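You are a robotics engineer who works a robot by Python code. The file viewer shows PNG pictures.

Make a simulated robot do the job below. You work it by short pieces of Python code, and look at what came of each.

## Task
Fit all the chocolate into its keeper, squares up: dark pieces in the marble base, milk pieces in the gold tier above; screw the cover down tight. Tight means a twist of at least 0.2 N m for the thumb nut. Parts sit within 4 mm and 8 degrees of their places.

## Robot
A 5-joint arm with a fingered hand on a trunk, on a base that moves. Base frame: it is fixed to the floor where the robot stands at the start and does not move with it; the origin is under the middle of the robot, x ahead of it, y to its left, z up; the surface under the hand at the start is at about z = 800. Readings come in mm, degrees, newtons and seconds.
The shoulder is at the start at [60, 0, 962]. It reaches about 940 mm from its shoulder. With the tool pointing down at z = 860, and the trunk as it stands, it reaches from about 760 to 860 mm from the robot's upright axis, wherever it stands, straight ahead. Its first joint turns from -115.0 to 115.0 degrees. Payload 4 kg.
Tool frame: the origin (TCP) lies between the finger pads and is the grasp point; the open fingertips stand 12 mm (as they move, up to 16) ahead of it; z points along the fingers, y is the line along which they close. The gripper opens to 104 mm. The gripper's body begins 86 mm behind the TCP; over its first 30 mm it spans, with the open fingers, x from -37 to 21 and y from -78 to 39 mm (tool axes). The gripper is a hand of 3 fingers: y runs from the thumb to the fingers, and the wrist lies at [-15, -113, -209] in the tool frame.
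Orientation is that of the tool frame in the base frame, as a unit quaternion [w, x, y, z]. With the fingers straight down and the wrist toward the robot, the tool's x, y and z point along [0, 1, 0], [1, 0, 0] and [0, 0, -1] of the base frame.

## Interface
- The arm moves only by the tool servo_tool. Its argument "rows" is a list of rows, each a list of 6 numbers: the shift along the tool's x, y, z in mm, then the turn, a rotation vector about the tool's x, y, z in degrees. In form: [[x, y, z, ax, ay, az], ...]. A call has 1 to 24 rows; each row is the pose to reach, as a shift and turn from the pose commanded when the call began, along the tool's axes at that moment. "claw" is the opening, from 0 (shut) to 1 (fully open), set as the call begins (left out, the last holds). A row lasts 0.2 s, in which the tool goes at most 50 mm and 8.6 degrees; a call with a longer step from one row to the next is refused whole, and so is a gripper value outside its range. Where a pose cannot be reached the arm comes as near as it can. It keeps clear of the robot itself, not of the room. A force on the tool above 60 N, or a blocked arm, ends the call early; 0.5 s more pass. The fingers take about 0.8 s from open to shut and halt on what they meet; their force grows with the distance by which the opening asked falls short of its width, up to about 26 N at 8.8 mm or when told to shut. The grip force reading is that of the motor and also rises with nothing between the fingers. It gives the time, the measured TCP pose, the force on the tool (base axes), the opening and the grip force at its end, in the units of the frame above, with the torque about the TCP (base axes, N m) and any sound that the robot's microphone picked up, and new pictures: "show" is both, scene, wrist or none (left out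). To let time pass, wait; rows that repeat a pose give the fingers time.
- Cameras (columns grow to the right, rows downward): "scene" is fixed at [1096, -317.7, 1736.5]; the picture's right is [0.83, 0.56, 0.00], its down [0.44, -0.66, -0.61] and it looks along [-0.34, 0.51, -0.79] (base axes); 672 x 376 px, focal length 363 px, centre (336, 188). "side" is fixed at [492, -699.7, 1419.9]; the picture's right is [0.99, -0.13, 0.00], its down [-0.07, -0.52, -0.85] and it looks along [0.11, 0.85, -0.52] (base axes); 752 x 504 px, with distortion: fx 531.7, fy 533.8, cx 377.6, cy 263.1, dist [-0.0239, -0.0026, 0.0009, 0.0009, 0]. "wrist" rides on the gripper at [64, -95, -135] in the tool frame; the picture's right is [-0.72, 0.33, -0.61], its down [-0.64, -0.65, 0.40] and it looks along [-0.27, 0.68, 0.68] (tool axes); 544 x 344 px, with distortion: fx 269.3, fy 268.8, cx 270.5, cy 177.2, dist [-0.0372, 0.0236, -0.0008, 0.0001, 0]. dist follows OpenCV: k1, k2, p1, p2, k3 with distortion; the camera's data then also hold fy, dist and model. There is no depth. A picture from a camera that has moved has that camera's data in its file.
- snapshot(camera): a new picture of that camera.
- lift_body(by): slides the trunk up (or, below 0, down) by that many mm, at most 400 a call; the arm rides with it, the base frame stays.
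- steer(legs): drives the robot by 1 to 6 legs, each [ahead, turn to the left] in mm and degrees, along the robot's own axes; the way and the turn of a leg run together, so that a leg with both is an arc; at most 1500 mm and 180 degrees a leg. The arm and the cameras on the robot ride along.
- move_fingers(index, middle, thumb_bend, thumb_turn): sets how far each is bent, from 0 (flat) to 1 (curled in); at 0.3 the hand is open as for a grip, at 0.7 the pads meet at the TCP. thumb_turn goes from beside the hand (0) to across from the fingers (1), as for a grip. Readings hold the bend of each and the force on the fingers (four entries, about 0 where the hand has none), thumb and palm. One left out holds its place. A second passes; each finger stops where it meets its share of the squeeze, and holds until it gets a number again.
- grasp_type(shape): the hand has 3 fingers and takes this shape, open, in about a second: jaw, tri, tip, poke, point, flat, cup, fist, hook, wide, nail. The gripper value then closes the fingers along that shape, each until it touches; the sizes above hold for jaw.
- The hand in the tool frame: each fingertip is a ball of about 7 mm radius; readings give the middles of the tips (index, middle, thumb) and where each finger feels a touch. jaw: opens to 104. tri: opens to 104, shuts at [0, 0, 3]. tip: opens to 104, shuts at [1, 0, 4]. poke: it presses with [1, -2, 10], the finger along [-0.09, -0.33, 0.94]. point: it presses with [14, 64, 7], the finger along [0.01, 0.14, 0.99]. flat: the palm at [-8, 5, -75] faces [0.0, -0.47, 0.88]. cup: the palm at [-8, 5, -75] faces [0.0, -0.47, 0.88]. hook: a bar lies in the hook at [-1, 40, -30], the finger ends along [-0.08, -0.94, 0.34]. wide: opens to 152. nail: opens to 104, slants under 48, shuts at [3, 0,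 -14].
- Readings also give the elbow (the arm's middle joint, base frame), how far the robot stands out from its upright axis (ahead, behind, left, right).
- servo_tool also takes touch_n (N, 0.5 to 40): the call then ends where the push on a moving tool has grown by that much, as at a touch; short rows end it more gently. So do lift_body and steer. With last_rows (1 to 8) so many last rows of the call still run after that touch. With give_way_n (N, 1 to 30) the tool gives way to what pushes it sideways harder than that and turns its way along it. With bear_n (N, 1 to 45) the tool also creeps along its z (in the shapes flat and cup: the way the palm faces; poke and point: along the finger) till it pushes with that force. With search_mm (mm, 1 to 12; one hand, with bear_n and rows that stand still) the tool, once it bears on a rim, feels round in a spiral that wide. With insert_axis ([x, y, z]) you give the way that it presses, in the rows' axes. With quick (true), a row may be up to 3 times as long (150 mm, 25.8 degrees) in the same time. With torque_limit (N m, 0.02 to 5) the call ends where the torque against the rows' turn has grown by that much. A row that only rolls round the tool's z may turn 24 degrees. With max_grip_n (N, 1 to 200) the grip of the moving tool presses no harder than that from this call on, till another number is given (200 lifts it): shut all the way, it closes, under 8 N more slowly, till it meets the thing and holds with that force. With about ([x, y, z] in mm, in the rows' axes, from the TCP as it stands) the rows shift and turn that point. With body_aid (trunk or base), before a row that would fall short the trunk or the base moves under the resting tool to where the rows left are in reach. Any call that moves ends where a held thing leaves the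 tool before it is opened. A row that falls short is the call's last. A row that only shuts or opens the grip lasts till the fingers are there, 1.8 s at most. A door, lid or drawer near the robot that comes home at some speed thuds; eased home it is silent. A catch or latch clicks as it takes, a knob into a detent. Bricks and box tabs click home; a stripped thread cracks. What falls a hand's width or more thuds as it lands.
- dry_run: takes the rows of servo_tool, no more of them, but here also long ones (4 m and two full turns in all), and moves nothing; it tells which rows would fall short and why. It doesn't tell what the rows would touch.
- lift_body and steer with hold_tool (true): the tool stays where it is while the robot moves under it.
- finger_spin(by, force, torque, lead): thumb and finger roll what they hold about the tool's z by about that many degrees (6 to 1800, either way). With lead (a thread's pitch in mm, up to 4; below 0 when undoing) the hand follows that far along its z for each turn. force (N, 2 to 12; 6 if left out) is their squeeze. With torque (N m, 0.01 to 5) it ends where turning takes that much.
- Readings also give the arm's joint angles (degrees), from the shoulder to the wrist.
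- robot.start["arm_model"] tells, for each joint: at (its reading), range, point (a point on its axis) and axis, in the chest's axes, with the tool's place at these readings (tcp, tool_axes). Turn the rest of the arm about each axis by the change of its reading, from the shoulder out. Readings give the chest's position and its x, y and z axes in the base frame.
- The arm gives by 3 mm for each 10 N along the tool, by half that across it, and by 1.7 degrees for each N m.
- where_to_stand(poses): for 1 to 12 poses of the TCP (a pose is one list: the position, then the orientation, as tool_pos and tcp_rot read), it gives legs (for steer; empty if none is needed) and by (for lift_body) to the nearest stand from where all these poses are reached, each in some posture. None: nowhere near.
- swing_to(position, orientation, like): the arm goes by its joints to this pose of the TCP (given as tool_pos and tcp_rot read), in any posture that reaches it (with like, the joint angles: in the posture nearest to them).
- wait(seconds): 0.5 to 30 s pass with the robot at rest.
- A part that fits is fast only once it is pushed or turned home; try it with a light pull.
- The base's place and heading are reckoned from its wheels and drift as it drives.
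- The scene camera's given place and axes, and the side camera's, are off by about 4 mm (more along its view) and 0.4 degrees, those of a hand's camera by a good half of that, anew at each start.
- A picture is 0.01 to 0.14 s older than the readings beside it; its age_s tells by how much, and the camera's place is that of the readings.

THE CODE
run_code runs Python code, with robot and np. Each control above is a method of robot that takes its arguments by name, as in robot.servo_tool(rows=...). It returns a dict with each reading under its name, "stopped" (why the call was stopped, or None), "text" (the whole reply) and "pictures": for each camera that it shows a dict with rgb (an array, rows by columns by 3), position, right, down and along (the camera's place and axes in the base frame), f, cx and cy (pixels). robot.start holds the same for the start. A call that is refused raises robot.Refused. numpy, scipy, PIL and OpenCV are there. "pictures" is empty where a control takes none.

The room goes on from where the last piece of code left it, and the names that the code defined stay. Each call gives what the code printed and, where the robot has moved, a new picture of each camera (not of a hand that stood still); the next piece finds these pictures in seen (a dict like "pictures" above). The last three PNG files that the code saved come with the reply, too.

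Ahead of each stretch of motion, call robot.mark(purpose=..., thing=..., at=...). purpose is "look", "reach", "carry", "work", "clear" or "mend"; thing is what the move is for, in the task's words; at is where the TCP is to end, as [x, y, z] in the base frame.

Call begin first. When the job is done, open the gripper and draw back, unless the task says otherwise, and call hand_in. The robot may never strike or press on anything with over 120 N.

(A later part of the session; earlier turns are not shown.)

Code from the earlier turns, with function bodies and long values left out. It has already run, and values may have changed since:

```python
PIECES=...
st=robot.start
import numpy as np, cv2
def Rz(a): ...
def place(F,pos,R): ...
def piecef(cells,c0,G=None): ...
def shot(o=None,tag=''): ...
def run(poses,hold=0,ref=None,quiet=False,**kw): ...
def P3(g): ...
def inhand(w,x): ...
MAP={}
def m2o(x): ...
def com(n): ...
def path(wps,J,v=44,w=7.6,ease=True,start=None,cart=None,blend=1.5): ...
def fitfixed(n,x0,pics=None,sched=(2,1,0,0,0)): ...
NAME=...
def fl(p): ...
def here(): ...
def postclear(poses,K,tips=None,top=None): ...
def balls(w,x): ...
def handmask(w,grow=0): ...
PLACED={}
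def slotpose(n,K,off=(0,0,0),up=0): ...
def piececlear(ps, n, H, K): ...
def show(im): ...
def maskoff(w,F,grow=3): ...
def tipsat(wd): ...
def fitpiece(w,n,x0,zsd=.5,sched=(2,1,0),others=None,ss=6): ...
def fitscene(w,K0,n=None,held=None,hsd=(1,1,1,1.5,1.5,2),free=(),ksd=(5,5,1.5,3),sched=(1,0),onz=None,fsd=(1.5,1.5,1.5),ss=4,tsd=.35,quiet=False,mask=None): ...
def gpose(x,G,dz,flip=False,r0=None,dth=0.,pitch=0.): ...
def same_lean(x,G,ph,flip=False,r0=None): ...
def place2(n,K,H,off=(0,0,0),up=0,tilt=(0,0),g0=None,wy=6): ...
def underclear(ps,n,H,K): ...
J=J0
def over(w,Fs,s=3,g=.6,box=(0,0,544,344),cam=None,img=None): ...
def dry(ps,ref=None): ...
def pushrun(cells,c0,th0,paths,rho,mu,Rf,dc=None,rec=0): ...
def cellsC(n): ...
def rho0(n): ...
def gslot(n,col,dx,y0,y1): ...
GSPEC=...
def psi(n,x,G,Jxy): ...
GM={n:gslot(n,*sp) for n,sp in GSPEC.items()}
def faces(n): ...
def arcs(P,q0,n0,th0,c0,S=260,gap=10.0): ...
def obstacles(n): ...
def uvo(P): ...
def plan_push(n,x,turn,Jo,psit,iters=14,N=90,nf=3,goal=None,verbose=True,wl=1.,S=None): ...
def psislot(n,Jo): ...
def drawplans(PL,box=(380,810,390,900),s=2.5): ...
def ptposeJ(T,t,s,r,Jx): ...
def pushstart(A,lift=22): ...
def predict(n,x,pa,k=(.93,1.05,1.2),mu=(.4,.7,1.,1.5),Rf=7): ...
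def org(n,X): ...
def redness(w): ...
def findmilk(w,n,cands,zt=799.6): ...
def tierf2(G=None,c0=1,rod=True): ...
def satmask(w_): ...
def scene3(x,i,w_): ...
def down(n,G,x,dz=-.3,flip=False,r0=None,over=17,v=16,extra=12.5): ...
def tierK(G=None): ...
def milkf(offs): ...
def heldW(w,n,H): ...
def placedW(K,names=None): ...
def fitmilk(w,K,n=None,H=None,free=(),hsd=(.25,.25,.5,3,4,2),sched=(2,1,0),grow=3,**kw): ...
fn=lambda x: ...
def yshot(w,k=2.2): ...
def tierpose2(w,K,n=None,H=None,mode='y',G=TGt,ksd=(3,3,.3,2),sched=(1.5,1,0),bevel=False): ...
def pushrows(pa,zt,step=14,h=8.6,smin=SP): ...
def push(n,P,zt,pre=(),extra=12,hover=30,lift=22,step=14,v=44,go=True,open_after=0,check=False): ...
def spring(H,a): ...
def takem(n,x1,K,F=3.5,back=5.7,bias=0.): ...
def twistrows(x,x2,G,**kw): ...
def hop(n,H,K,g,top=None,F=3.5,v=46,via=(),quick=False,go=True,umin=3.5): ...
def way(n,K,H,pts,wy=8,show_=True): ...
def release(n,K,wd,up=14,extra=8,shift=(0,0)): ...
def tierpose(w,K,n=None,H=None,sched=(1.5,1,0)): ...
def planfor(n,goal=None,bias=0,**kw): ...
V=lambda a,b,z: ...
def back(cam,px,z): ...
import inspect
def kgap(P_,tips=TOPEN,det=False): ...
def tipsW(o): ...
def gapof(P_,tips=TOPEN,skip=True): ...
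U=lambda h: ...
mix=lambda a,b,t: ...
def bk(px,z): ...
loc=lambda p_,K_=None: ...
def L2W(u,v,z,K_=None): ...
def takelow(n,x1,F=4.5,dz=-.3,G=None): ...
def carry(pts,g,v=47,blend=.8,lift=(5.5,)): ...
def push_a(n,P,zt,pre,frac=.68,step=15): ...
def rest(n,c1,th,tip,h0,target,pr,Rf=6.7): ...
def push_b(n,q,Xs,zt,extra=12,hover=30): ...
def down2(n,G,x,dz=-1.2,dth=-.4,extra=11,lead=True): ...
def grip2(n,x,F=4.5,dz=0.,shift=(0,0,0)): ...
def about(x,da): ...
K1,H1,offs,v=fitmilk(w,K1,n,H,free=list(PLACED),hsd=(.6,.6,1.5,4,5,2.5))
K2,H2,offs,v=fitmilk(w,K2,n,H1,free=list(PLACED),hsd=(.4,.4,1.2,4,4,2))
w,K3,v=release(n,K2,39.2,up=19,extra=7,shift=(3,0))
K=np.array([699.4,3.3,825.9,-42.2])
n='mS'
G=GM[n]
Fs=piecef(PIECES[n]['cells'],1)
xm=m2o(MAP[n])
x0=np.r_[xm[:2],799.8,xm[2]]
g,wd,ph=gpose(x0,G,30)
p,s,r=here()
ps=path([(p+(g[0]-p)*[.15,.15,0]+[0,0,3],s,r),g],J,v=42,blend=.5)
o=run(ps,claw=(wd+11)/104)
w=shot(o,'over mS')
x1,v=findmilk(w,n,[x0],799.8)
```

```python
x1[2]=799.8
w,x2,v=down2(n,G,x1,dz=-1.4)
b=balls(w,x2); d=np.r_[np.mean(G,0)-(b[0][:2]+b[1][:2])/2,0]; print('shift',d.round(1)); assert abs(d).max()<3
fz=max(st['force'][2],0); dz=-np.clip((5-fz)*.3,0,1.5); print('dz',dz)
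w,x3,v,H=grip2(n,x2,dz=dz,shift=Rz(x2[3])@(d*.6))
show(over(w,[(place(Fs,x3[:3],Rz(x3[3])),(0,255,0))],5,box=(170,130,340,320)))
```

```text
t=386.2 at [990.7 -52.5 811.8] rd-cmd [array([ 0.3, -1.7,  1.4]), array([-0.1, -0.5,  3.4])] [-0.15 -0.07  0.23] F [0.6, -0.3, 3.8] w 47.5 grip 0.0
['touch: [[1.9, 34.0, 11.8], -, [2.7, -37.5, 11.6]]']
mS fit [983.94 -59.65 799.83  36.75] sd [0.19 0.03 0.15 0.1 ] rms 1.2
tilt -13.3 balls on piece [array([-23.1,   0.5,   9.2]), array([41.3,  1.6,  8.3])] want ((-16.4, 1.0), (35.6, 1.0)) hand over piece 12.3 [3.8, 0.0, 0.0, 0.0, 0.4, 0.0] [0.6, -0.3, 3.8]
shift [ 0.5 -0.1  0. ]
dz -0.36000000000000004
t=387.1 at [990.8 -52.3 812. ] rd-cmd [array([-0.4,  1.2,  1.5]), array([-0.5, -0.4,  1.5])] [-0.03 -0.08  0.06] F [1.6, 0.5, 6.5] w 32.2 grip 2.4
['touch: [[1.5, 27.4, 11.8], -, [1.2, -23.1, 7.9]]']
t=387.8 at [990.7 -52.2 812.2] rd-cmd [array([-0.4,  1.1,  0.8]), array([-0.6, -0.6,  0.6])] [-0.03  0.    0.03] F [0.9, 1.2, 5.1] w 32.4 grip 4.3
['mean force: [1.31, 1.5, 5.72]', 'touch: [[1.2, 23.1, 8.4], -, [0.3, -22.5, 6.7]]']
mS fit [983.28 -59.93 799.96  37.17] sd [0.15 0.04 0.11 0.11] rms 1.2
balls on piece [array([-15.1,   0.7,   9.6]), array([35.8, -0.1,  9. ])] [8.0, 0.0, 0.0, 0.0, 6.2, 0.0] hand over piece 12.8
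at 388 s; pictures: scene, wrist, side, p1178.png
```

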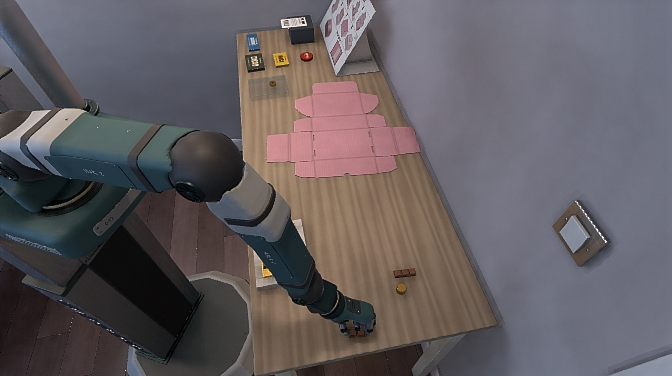

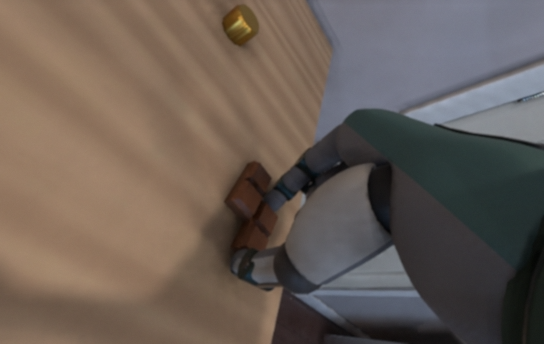

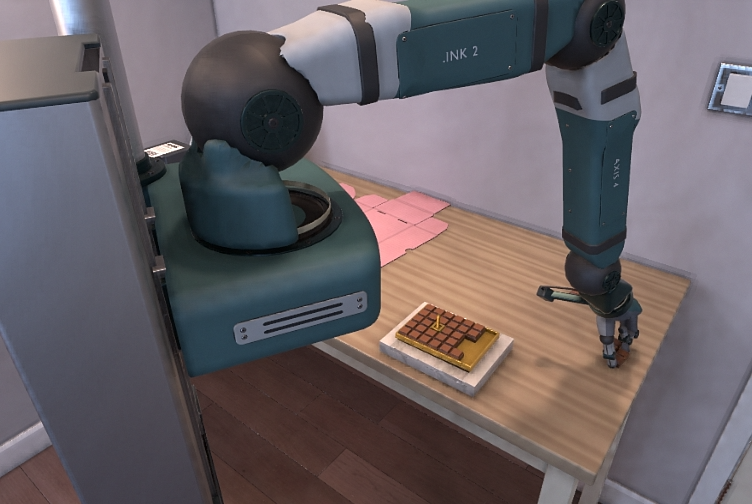

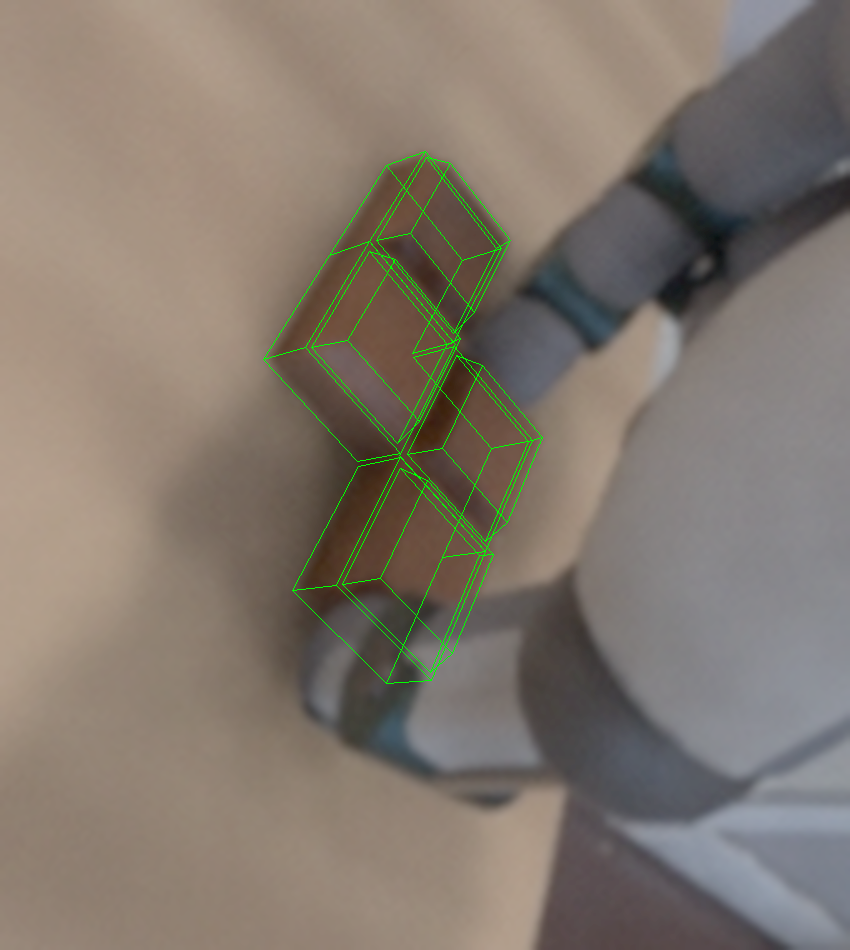

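```python
def settle(n,x3,G,lean=-2.,more=-1.0,dth0=-.4):
    gm=np.mean(G,0); xt=same_lean(x3,G,lean,False,None); da=xt[3]-x3[3]
    def about(x,da):
        m=x[:2]+(Rz(x[3])@np.r_[gm,0])[:2]; return np.r_[m-(Rz(x[3]+da)@np.r_[gm,0])[:2],x[2],x[3]+da]
    p,s,r=here(); g0=gpose(x3,G,0,dth=dth0)[0]; off=p-g0[0]; print('turn %.1f'%da,'offset',off.round(2),round(s-g0[1],2),round(r-g0[2],2))
    k=max(1,int(np.ceil(abs(da)/5.2))); T=list(np.arange(1,k+1)/k)+[1.]
    gs=[gpose(about(x3,da*t),G,more*min(1,.4+t),dth=dth0*(1-t)-.15*t)[0] for t in T]
    ps=[P3((q[0]+off,q[1],q[2]+(r-g0[2])*(1-t))) for q,t in zip(gs,T)]
    robot.mark(purpose='work',thing=NAME[n],at=fl(ps[-1][0]))
    o=run(ps,claw=0,max_grip_n=4.5); w=shot(o,'twisted '+n)
    x4,v=fitpiece(w,n,about(x3,da),sched=(2,1,0),zsd=.5); print(balls(w,x4),o['finger forces'])
    return w,x4,v,inhand(w,x4)+(com(n),)
w,x4,v,H0=settle(n,x3,G,lean=-2.)
show(over(w,[(place(Fs,x4[:3],Rz(x4[3])),(0,255,0))],5,box=(170,130,340,320)))
H=spring(H0,4.)
g,e=place2(n,K,H,off=(0,0,0),up=19); p,s,r=here(); a=loc(p); b=loc(g[0]); print(a,b,e)
ps=carry([(a[0]-12,a[1]-12,832),(150,55,858),(b[0]+18,b[1]+18,868)],g,lift=(2.6,9),v=48)
print(len(ps),[fl(loc(p_)) for p_,_ in ps]); print(underclear(ps[2:],n,H,K),piececlear(ps,n,H,K),postclear(ps,K,top=20),[round(kgap(q,tipsat(40)),1) for q in ps],dry(ps)[:22])
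```

```text
turn -15.6 offset [ 0.5   0.34 -0.02] -0.05 -0.35
t=388.9 at [991.1 -52.5 811.1] rd-cmd [array([-0.1,  1.8,  1.9]), array([-0.1,  0.7,  2.2])] [ 0.03 -0.01 -0.  ] F [0.5, 0.5, 8.9] w 32.4 grip 4.7
['touch: [[0.8, 23.0, 7.0], -, [0.4, -23.0, 6.4]]']
mS fit [981.12 -58.68 799.19  24.  ] sd [0.18 0.04 0.18 0.12] rms 1.6
[array([-14.9,   0.9,   8.9]), array([34.5,  0.6,  8.2])] [10.2, 0.0, 0.1, 0.0, 8.2, 0.1]
[253.59176567 154.57987625 811.13919096] [ 57.63733557 -28.25576423 864.82140192] [-0.58 -2.27 -0.04]
10 [[253.6, 154.6, 813.7], [253.6, 154.6, 820.1], [240.9, 142.0, 830.5], [211.8, 114.1, 840.5], [182.3, 85.9, 848.8], [152.6, 57.9, 856.4], [121.9, 30.3, 861.8], [90.8, 3.0, 865.8], [67.9, -18.0, 866.6], [57.6, -28.3, 864.8]]
(5.9, 7.0) (41.3, 9.0) (63.0, 'pose', 9, 'part', 6) [np.float64(109.7), np.float64(114.6), np.float64(112.0), np.float64(95.9), np.float64(72.3), np.float64(51.5), np.float64(33.1), np.float64(14.7), np.float64(10.0), np.float64(8.2)] every row is in reach
at 389 s; pictures: scene, wrist, side, p1179.png
```

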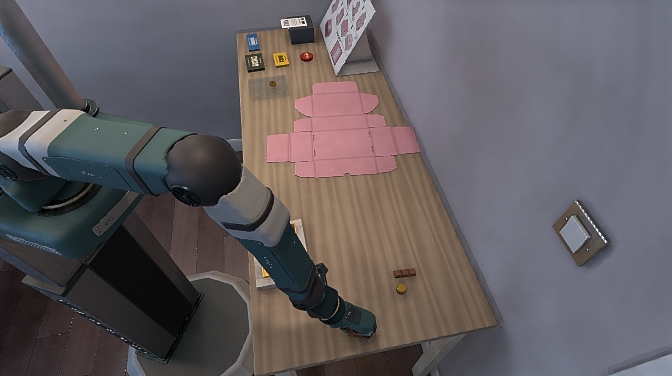

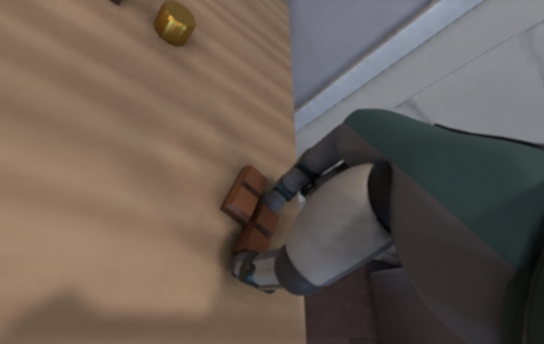

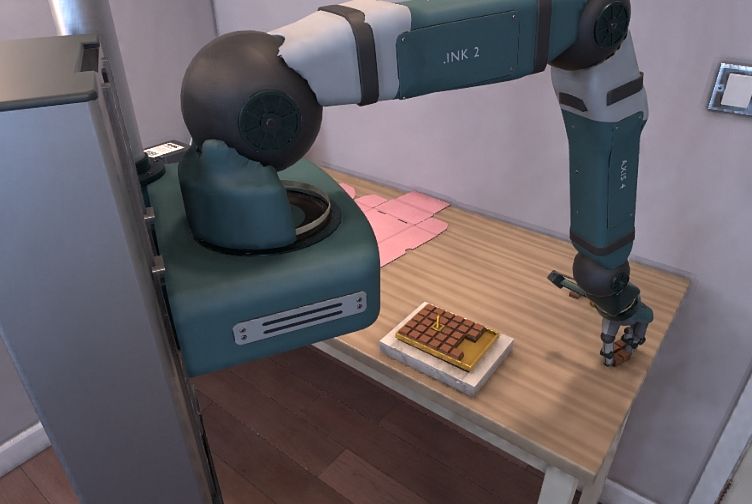

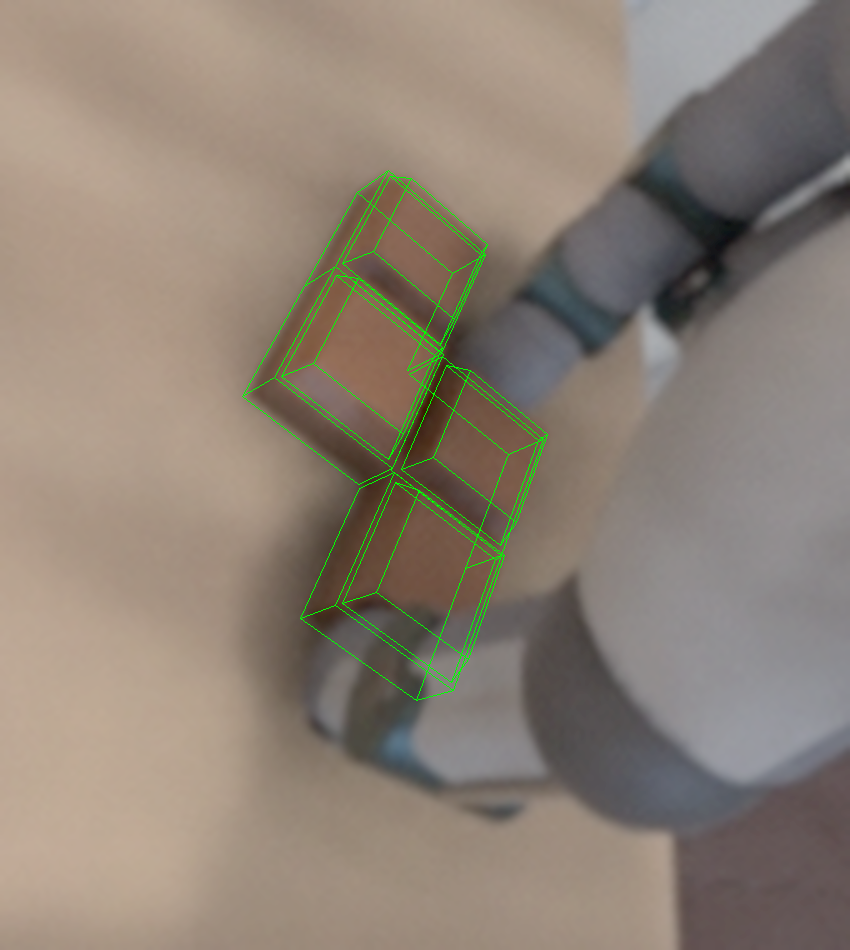

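```python
g,e=place2(n,K,H,off=(0,1,2.3),up=20); b=loc(g[0])
ps=carry([(a[0]-12,a[1]-12,832),(150,55,858),(b[0]+16,b[1]+16,868)],g,lift=(2.6,9),v=48); print(len(ps))
robot.mark(purpose='carry',thing=NAME[n],at=fl(g[0]-[0,0,16]))
o=run(ps,claw=0,max_grip_n=4.5); w=shot(o,'over slot mS')
if not o['stopped']: MAP.pop(n,None)
```

```text
10
t=391.4 at [724.2 -56.3 865.9] rd-cmd [array([-0.2, -1.7, -1.1]), array([ 0.6, -1. ,  0.7])] [ 0.07 -0.09 -0.23] F [0.1, -0.8, -0.2] w 32.3 grip 3.0
['touch: [[0.5, 18.6, 5.7], -, [0.1, -20.4, 5.4]]']
at 391 s; pictures: scene, wrist, side
```

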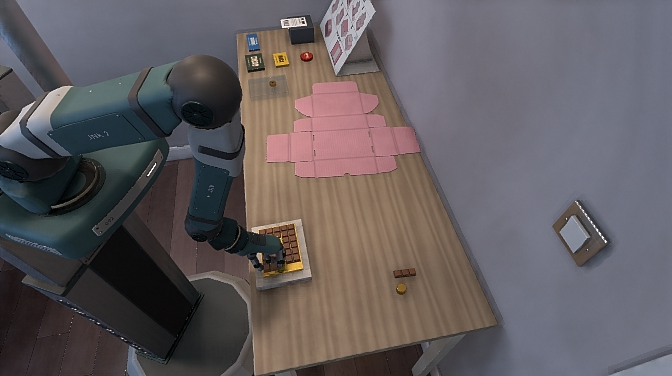

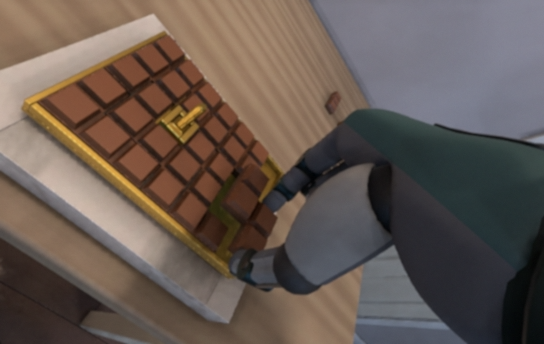

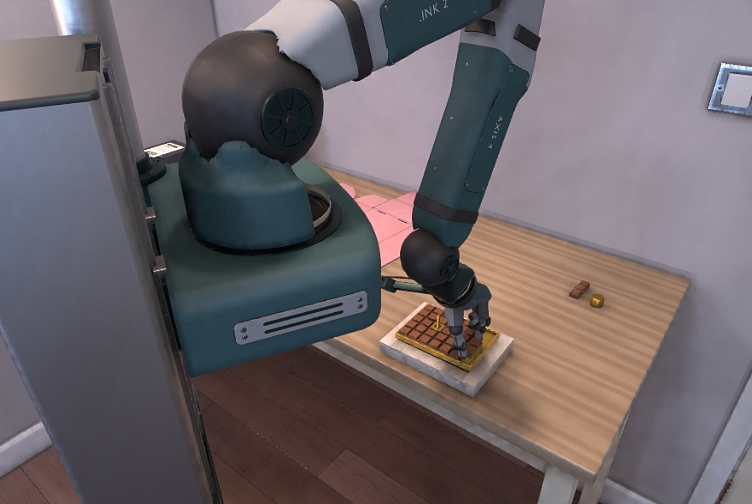

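```python
K1,vt=tierpose(w,K,n,H); K1,H1,offs,v=fitmilk(w,K1,n,H,free=list(PLACED),hsd=(.6,.6,1.5,4,5,2.5)); print(st['finger forces'])
show(over(w,[(heldW(w,n,H1),(0,255,0)),(placedW(K1),(0,200,255))],7,box=(150,130,310,300)))
```

```text
tier [700.02   4.   825.15 -42.16] moved (u,v,z) [-0.02  0.94 -0.15] spread [ 0.12  0.39 -0.11  0.14]
pocket [700.02   4.01 825.15 -42.16] lean [ 0.   -0.01] rms 2.6
 held moved [ 1.24  0.34 -1.42  0.39 -1.49 -3.15] sd [0.21 0.16 0.24 0.34 0.34 0.24]
 off slot (du,dv,dyaw,up,tilt u,v) [ 0.54  0.64 -1.14 19.16  0.66 -3.33] balls [[-14.4, 0.3, 10.6], [35.4, -0.1, 9.1]]
  mT [-0.34  1.22 -0.5 ] sd [0.02 0.02 0.07]
  mJ [-0.44 -0.68 -0.04] sd [0.01 0.02 0.05]
  mM [-0.31 -0.49  0.03] sd [0.02 0.02 0.05]
  mZ [-0.27  1.08 -0.65] sd [0.04 0.03 0.1 ]
  mN [ 0.21 -0.22  0.61] sd [0.03 0.03 0.07]
  mP [-0.38  1.57  0.01] sd [0.04 0.03 0.11]
[3.5, 0.0, 0.1, 0.0, 3.4, 0.0]
at 391 s; pictures: p1180.png
```

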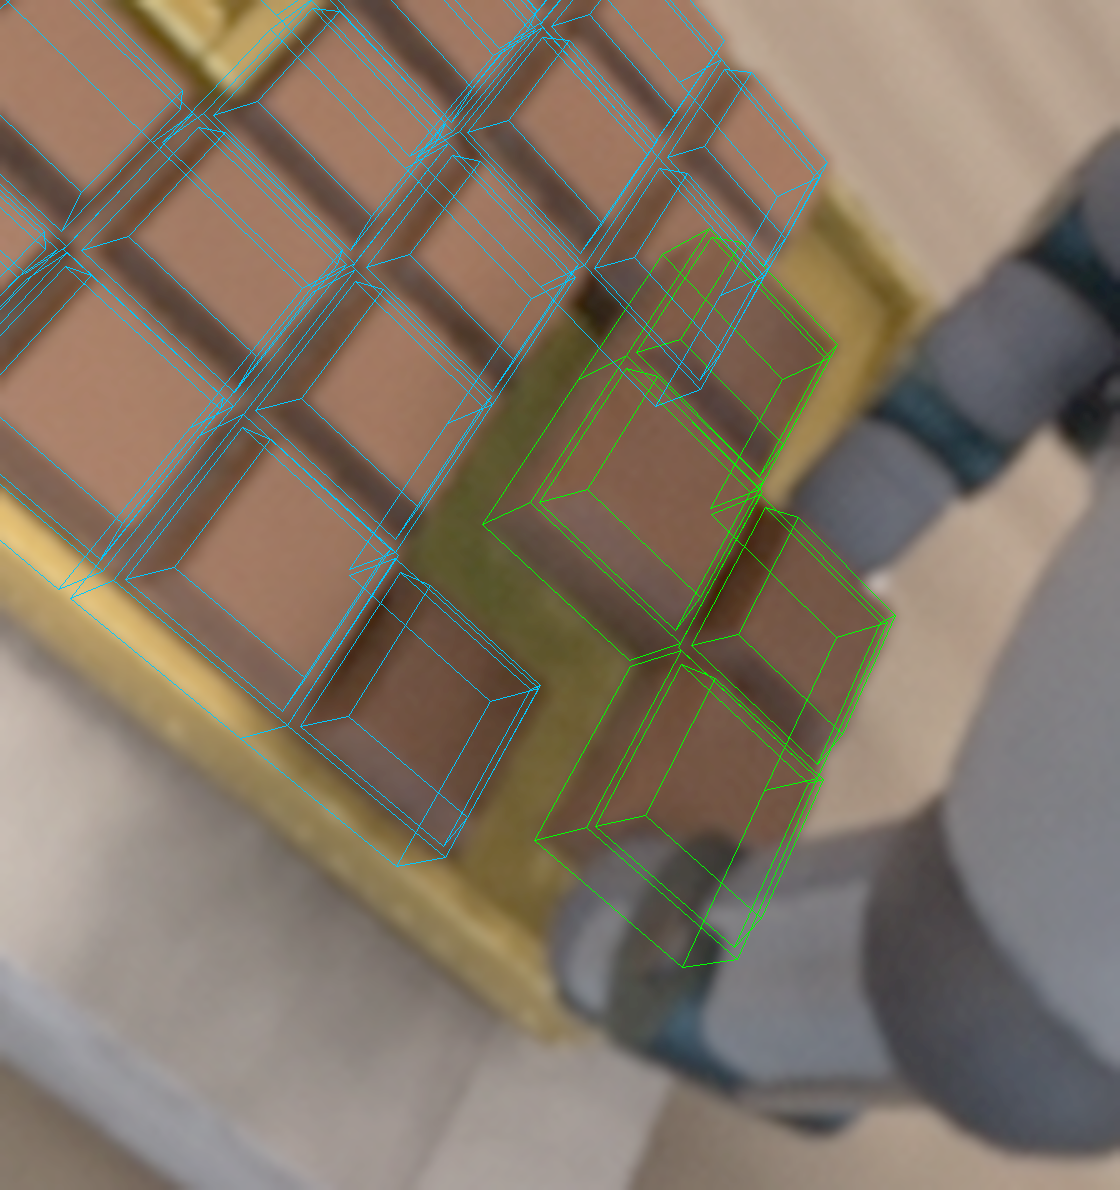

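```python
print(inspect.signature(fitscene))
def fitref(w,K0,n=None,H=None,hsd=(.6,.6,1.5,4,5,2.5),ksd=(1,1,.6,.5),sched=(1.5,1,0),grow=3):
    F=placedW(K0)+(heldW(w,n,H) if n else []); m=handmask(w,.5)&~maskoff(w,F,grow)
    return fitscene(w,K0,n,H,hsd=hsd,free=(),ksd=ksd,tsd=.002,sched=sched,mask=m)
K1b,H1b,_,v=fitref(w,np.r_[K1[:2],825.8,K1[3]],n,H)
show(over(w,[(heldW(w,n,H1b),(0,255,0)),(placedW(K1b),(0,200,255))],7,box=(150,130,310,300)))
```

```text
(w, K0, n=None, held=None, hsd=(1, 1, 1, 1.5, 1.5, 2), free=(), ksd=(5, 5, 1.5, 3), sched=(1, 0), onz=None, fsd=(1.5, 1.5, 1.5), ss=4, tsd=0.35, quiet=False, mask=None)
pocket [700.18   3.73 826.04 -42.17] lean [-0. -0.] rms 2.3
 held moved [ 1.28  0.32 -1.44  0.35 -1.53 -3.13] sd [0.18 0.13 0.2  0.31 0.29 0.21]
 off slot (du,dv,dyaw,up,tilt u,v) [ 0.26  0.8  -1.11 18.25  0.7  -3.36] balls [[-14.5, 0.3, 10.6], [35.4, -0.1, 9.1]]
at 391 s; pictures: p1181.png
```

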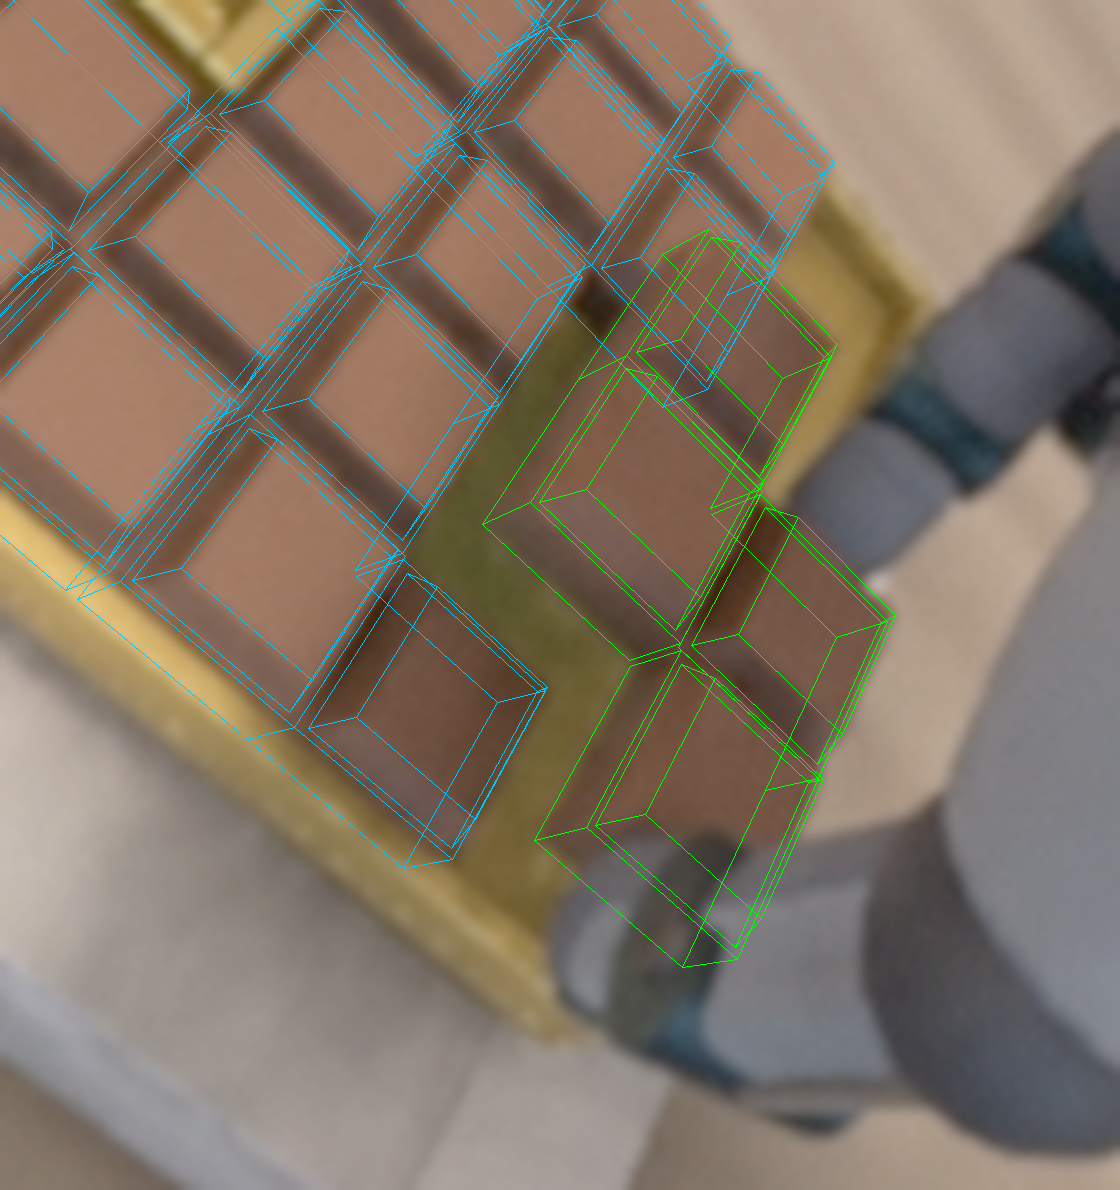

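```python
K1,H1=K1b,H1b
ps=way(n,K1,H1,[(-.4,.2,12.3,0),(-.4,.2,7.8,-.5),(-.4,0,4,-1),(-.9,-.9,2.4,-1)])
robot.mark(purpose='carry',thing=NAME[n],at=fl(ps[-1][0]))
o=run(ps,claw=0,max_grip_n=4.5); w=shot(o,'in slot mS')
```

```text
turn error [-0.83 -3.3  -0.03]
t=392.5 at [722.7 -56.2 849.6] rd-cmd [array([-0.3,  0.4, -1.7]), array([-0.5,  0.2, -2.2])] [-0.11  0.13  0.  ] F [0.3, 0.0, 0.4] w 32.3 grip 3.0
['touch: [[0.6, 18.9, 5.1], -, [0.1, -20.9, 6.0]]']
at 392 s; pictures: scene, wrist, side
```

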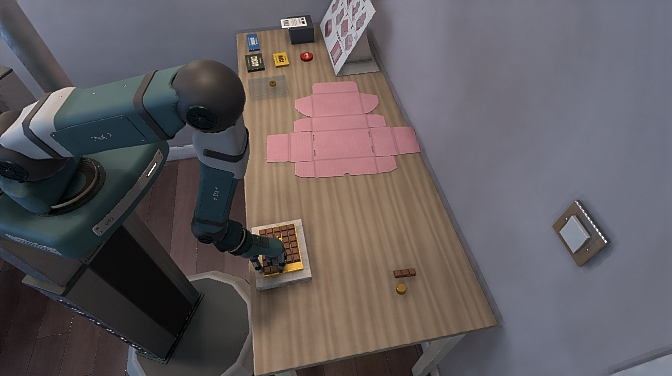

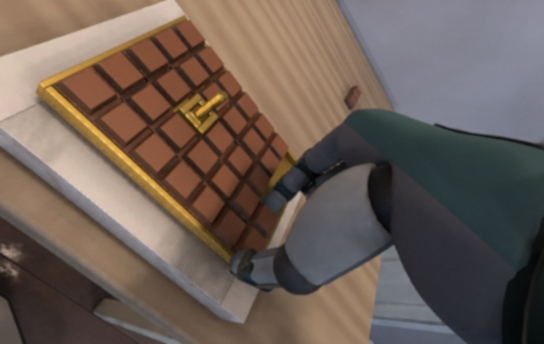

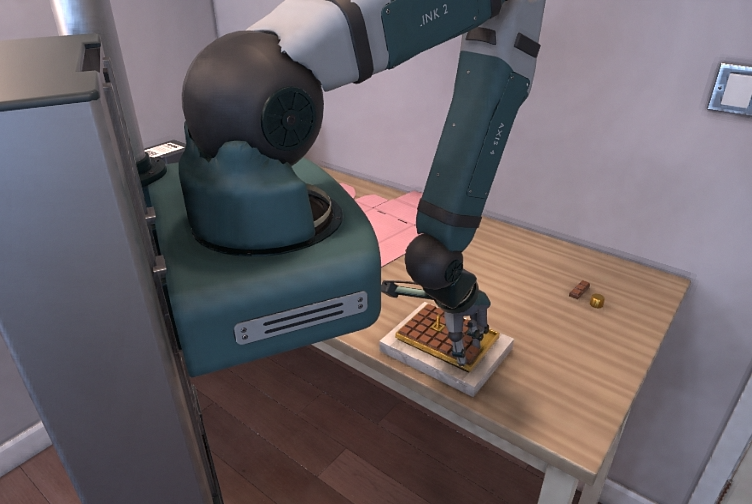

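```python
K2,H2,_,v=fitref(w,K1,n,H1,hsd=(.4,.4,1.2,4,4,2)); print(st['force'],st['finger forces'])
show(over(w,[(heldW(w,n,H2),(0,255,0))],7,box=(150,130,310,300)))
```

```text
pocket [700.04   3.08 825.84 -42.25] lean [ 0. -0.] rms 2.1
 held moved [-0.21 -0.03  0.67  1.35 -0.83 -0.72] sd [0.26 0.18 0.3  0.57 0.45 0.36]
 off slot (du,dv,dyaw,up,tilt u,v) [-1.46 -0.51 -0.71  2.36 -1.15 -1.94] balls [[-14.0, 0.1, 10.7], [35.9, 0.3, 8.4]]
[0.3, 0.0, 0.4] [3.8, 0.1, 0.1, 0.1, 3.9, 0.0]
at 392 s; pictures: p1182.png
```

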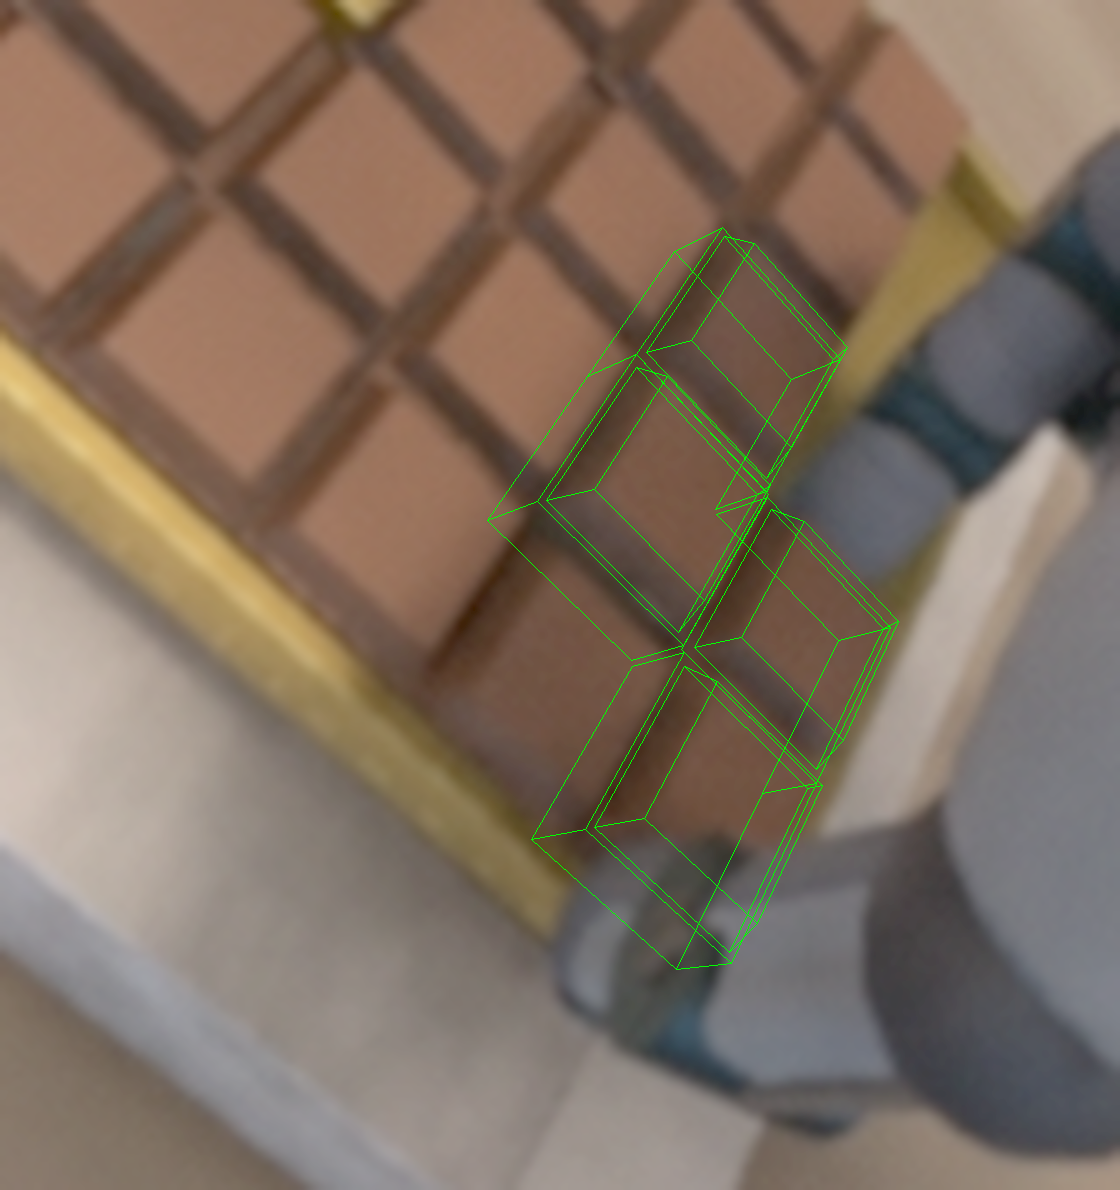

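```python
w,K3,v=release(n,K2,39.2,up=21,extra=7,shift=(3,1)); print(PLACED)
K3b,_,_,v=fitref(w,np.r_[K3[:2],825.9,K3[3]])
show(over(w,[(placedW(K3b),(0,200,255))],5,box=(90,60,320,300)))
```

```text
t=394.3 at [725.1 -57.2 870.5] rd-cmd [array([-1.7,  1. , -1.1]), array([-0.7,  0.4,  0.4])] [ 0.02  0.02 -0.01] F [0.5, -0.1, -0.5] w 45.3 grip 0.1
tier [700.1    3.11 825.96 -42.22] moved (u,v,z) [0.02 0.06 0.66] spread [ 0.19  0.64 -0.74  0.14]
pocket [700.11   3.12 825.96 -42.22] lean [ 0.   -0.01] rms 2.2
  mT [-0.54  0.67 -0.43] sd [0.02 0.02 0.06]
  mJ [-0.66 -0.83  0.07] sd [0.01 0.01 0.04]
  mM [-0.7  -0.83  0.14] sd [0.01 0.02 0.04]
  mZ [-0.56  0.49 -0.61] sd [0.03 0.02 0.08]
  mN [-0.59 -0.73  0.1 ] sd [0.02 0.02 0.06]
  mP [-0.95  0.84  0.17] sd [0.03 0.03 0.08]
  mS [-1.16  0.23 -0.23] sd [0.04 0.06 0.15]
{'mT': array([-0.54242556,  0.66613011, -0.43333186]), 'mJ': array([-0.66068471, -0.82820364,  0.07152068]), 'mM': array([-0.69872362, -0.82619122,  0.13512402]), 'mZ': array([-0.56157304,  0.48595957, -0.60647672]), 'mN': array([-0.5903718 , -0.73052443,  0.0954724 ]), 'mP': array([-0.94592092,  0.83523661,  0.16882844]), 'mS': array([-1.16398894,  0.23471681, -0.2319455 ])}
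pocket [700.22   3.26 825.85 -42.25] lean [-0. -0.] rms 2.3
at 394 s; pictures: scene, wrist, side, p1183.png
```

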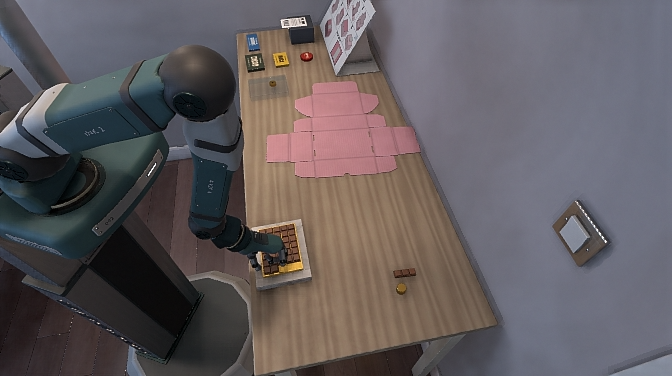

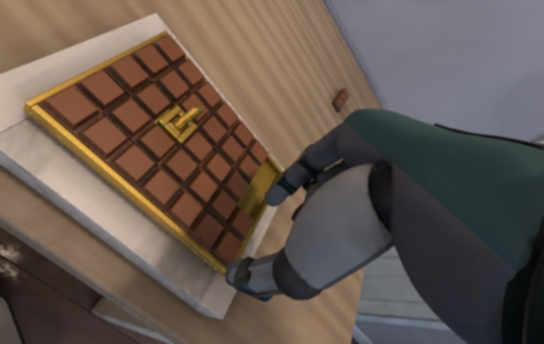

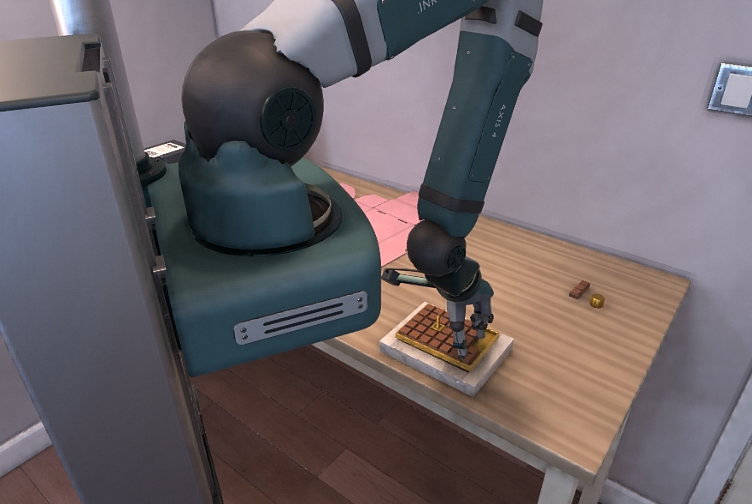

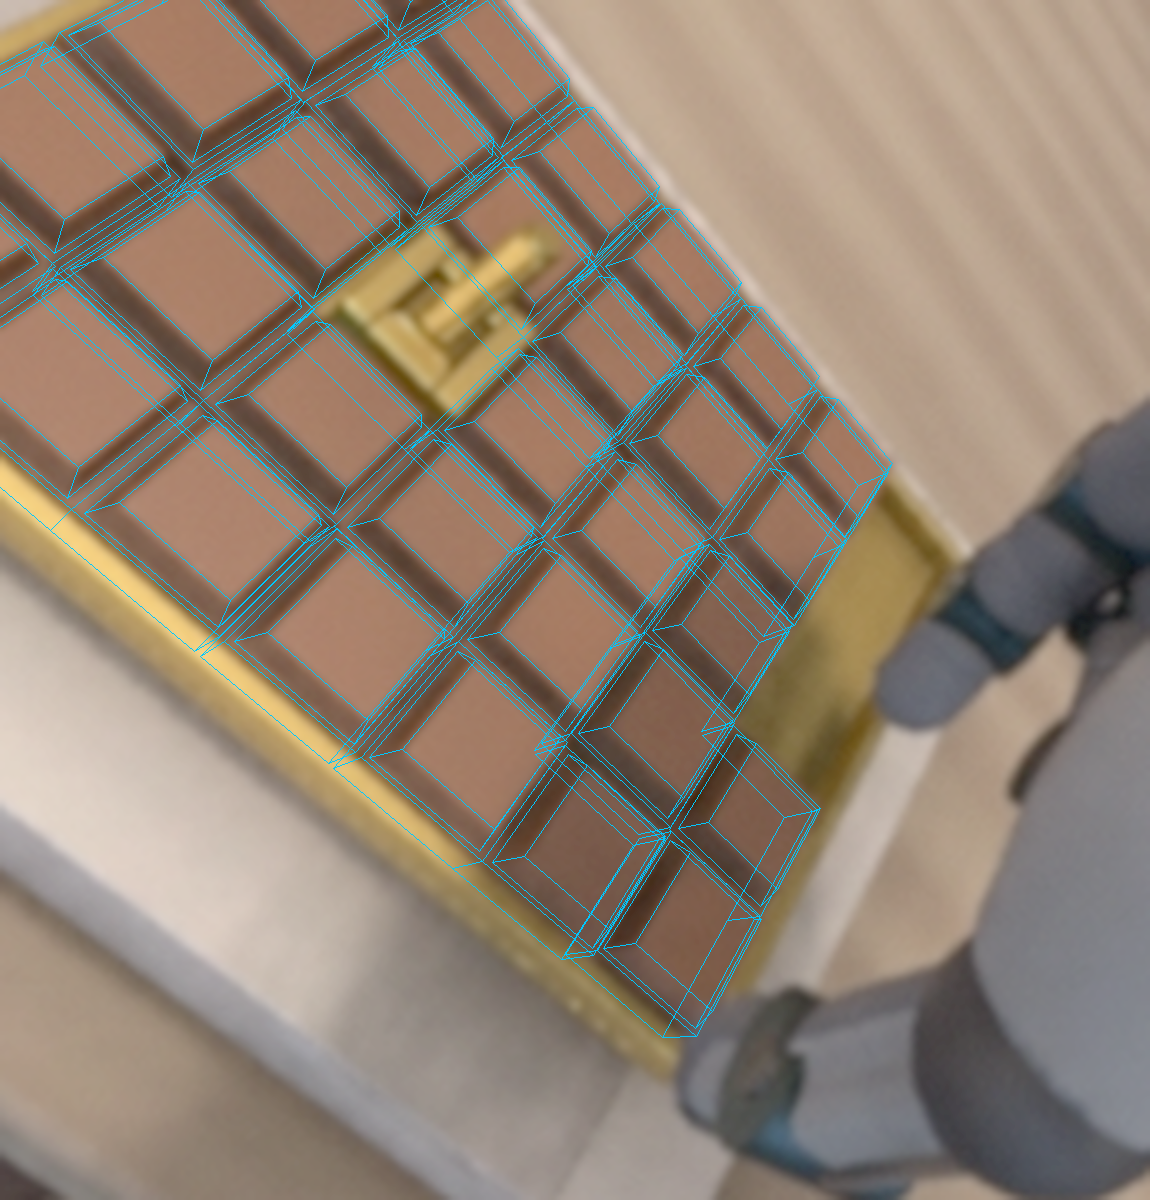

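```python
K=np.array([699.9,3.2,825.9,-42.2]); n='mI'; G=GM[n]; Fs=piecef(PIECES[n]['cells'],1)
MAP[n]=np.mean(fitfixed(n,MAP[n]),0); xm=m2o(MAP[n]); x0=np.r_[xm[:2],800.,xm[2]]
g,wd,ph=gpose(x0,G,30); print(G,com(n),'lean',ph,'slot',gpose(slotpose(n,K),G,0)[2])
p,s,r=here(); ps=path([(p+(g[0]-p)*[.12,.12,0]+[0,0,4],s,r),(p+(g[0]-p)*[.4,.4,0]+[0,0,2],s,r),g],J,v=44,blend=.5); print(len(ps),[int(gapof(q,tipsat(wd+11))) for q in ps],dry(ps)[:22])
robot.mark(purpose='reach',thing=NAME[n],at=fl(g[0]-[0,0,30]))
o=run(ps,claw=(wd+12)/104); w=shot(o,'over mI'); x1,v=findmilk(w,n,[x0],800.)
print('lean',gpose(x1,G,0)[2])
show(over(w,[(place(Fs,x1[:3],Rz(x1[3])),(0,255,0))],2))
```

```text
mI scene [1018.2  144.3   40.7] 4.4
mI side [1017.6  143.3   40.8] 5.7
((-36.4, -0.0), (35.6, 0.0)) [0. 0. 0.] lean -5.266343045679004 slot -9.070200703991864
10 [13, 20, 20, 27, 48, 50, 44, 37, 33, 31] every row is in reach

t=396.7 at [1012.8  158.   842.5] rd-cmd [array([-0.5,  2. , -0.2]), array([2. , 0.4, 1.5])] [-0.13 -0.04  0.13] F [0.2, -0.4, -0.6] w 72.7 grip 0.2
silhouette 0.78 [1014.   154.7  800.    42.2]
mI fit [1013.09  154.06  800.55   42.43] sd [0.2  0.04 0.27 0.14] rms 1.1
lean -5.5609318964894925
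at 397 s; pictures: scene, wrist, side, p1184.png
```

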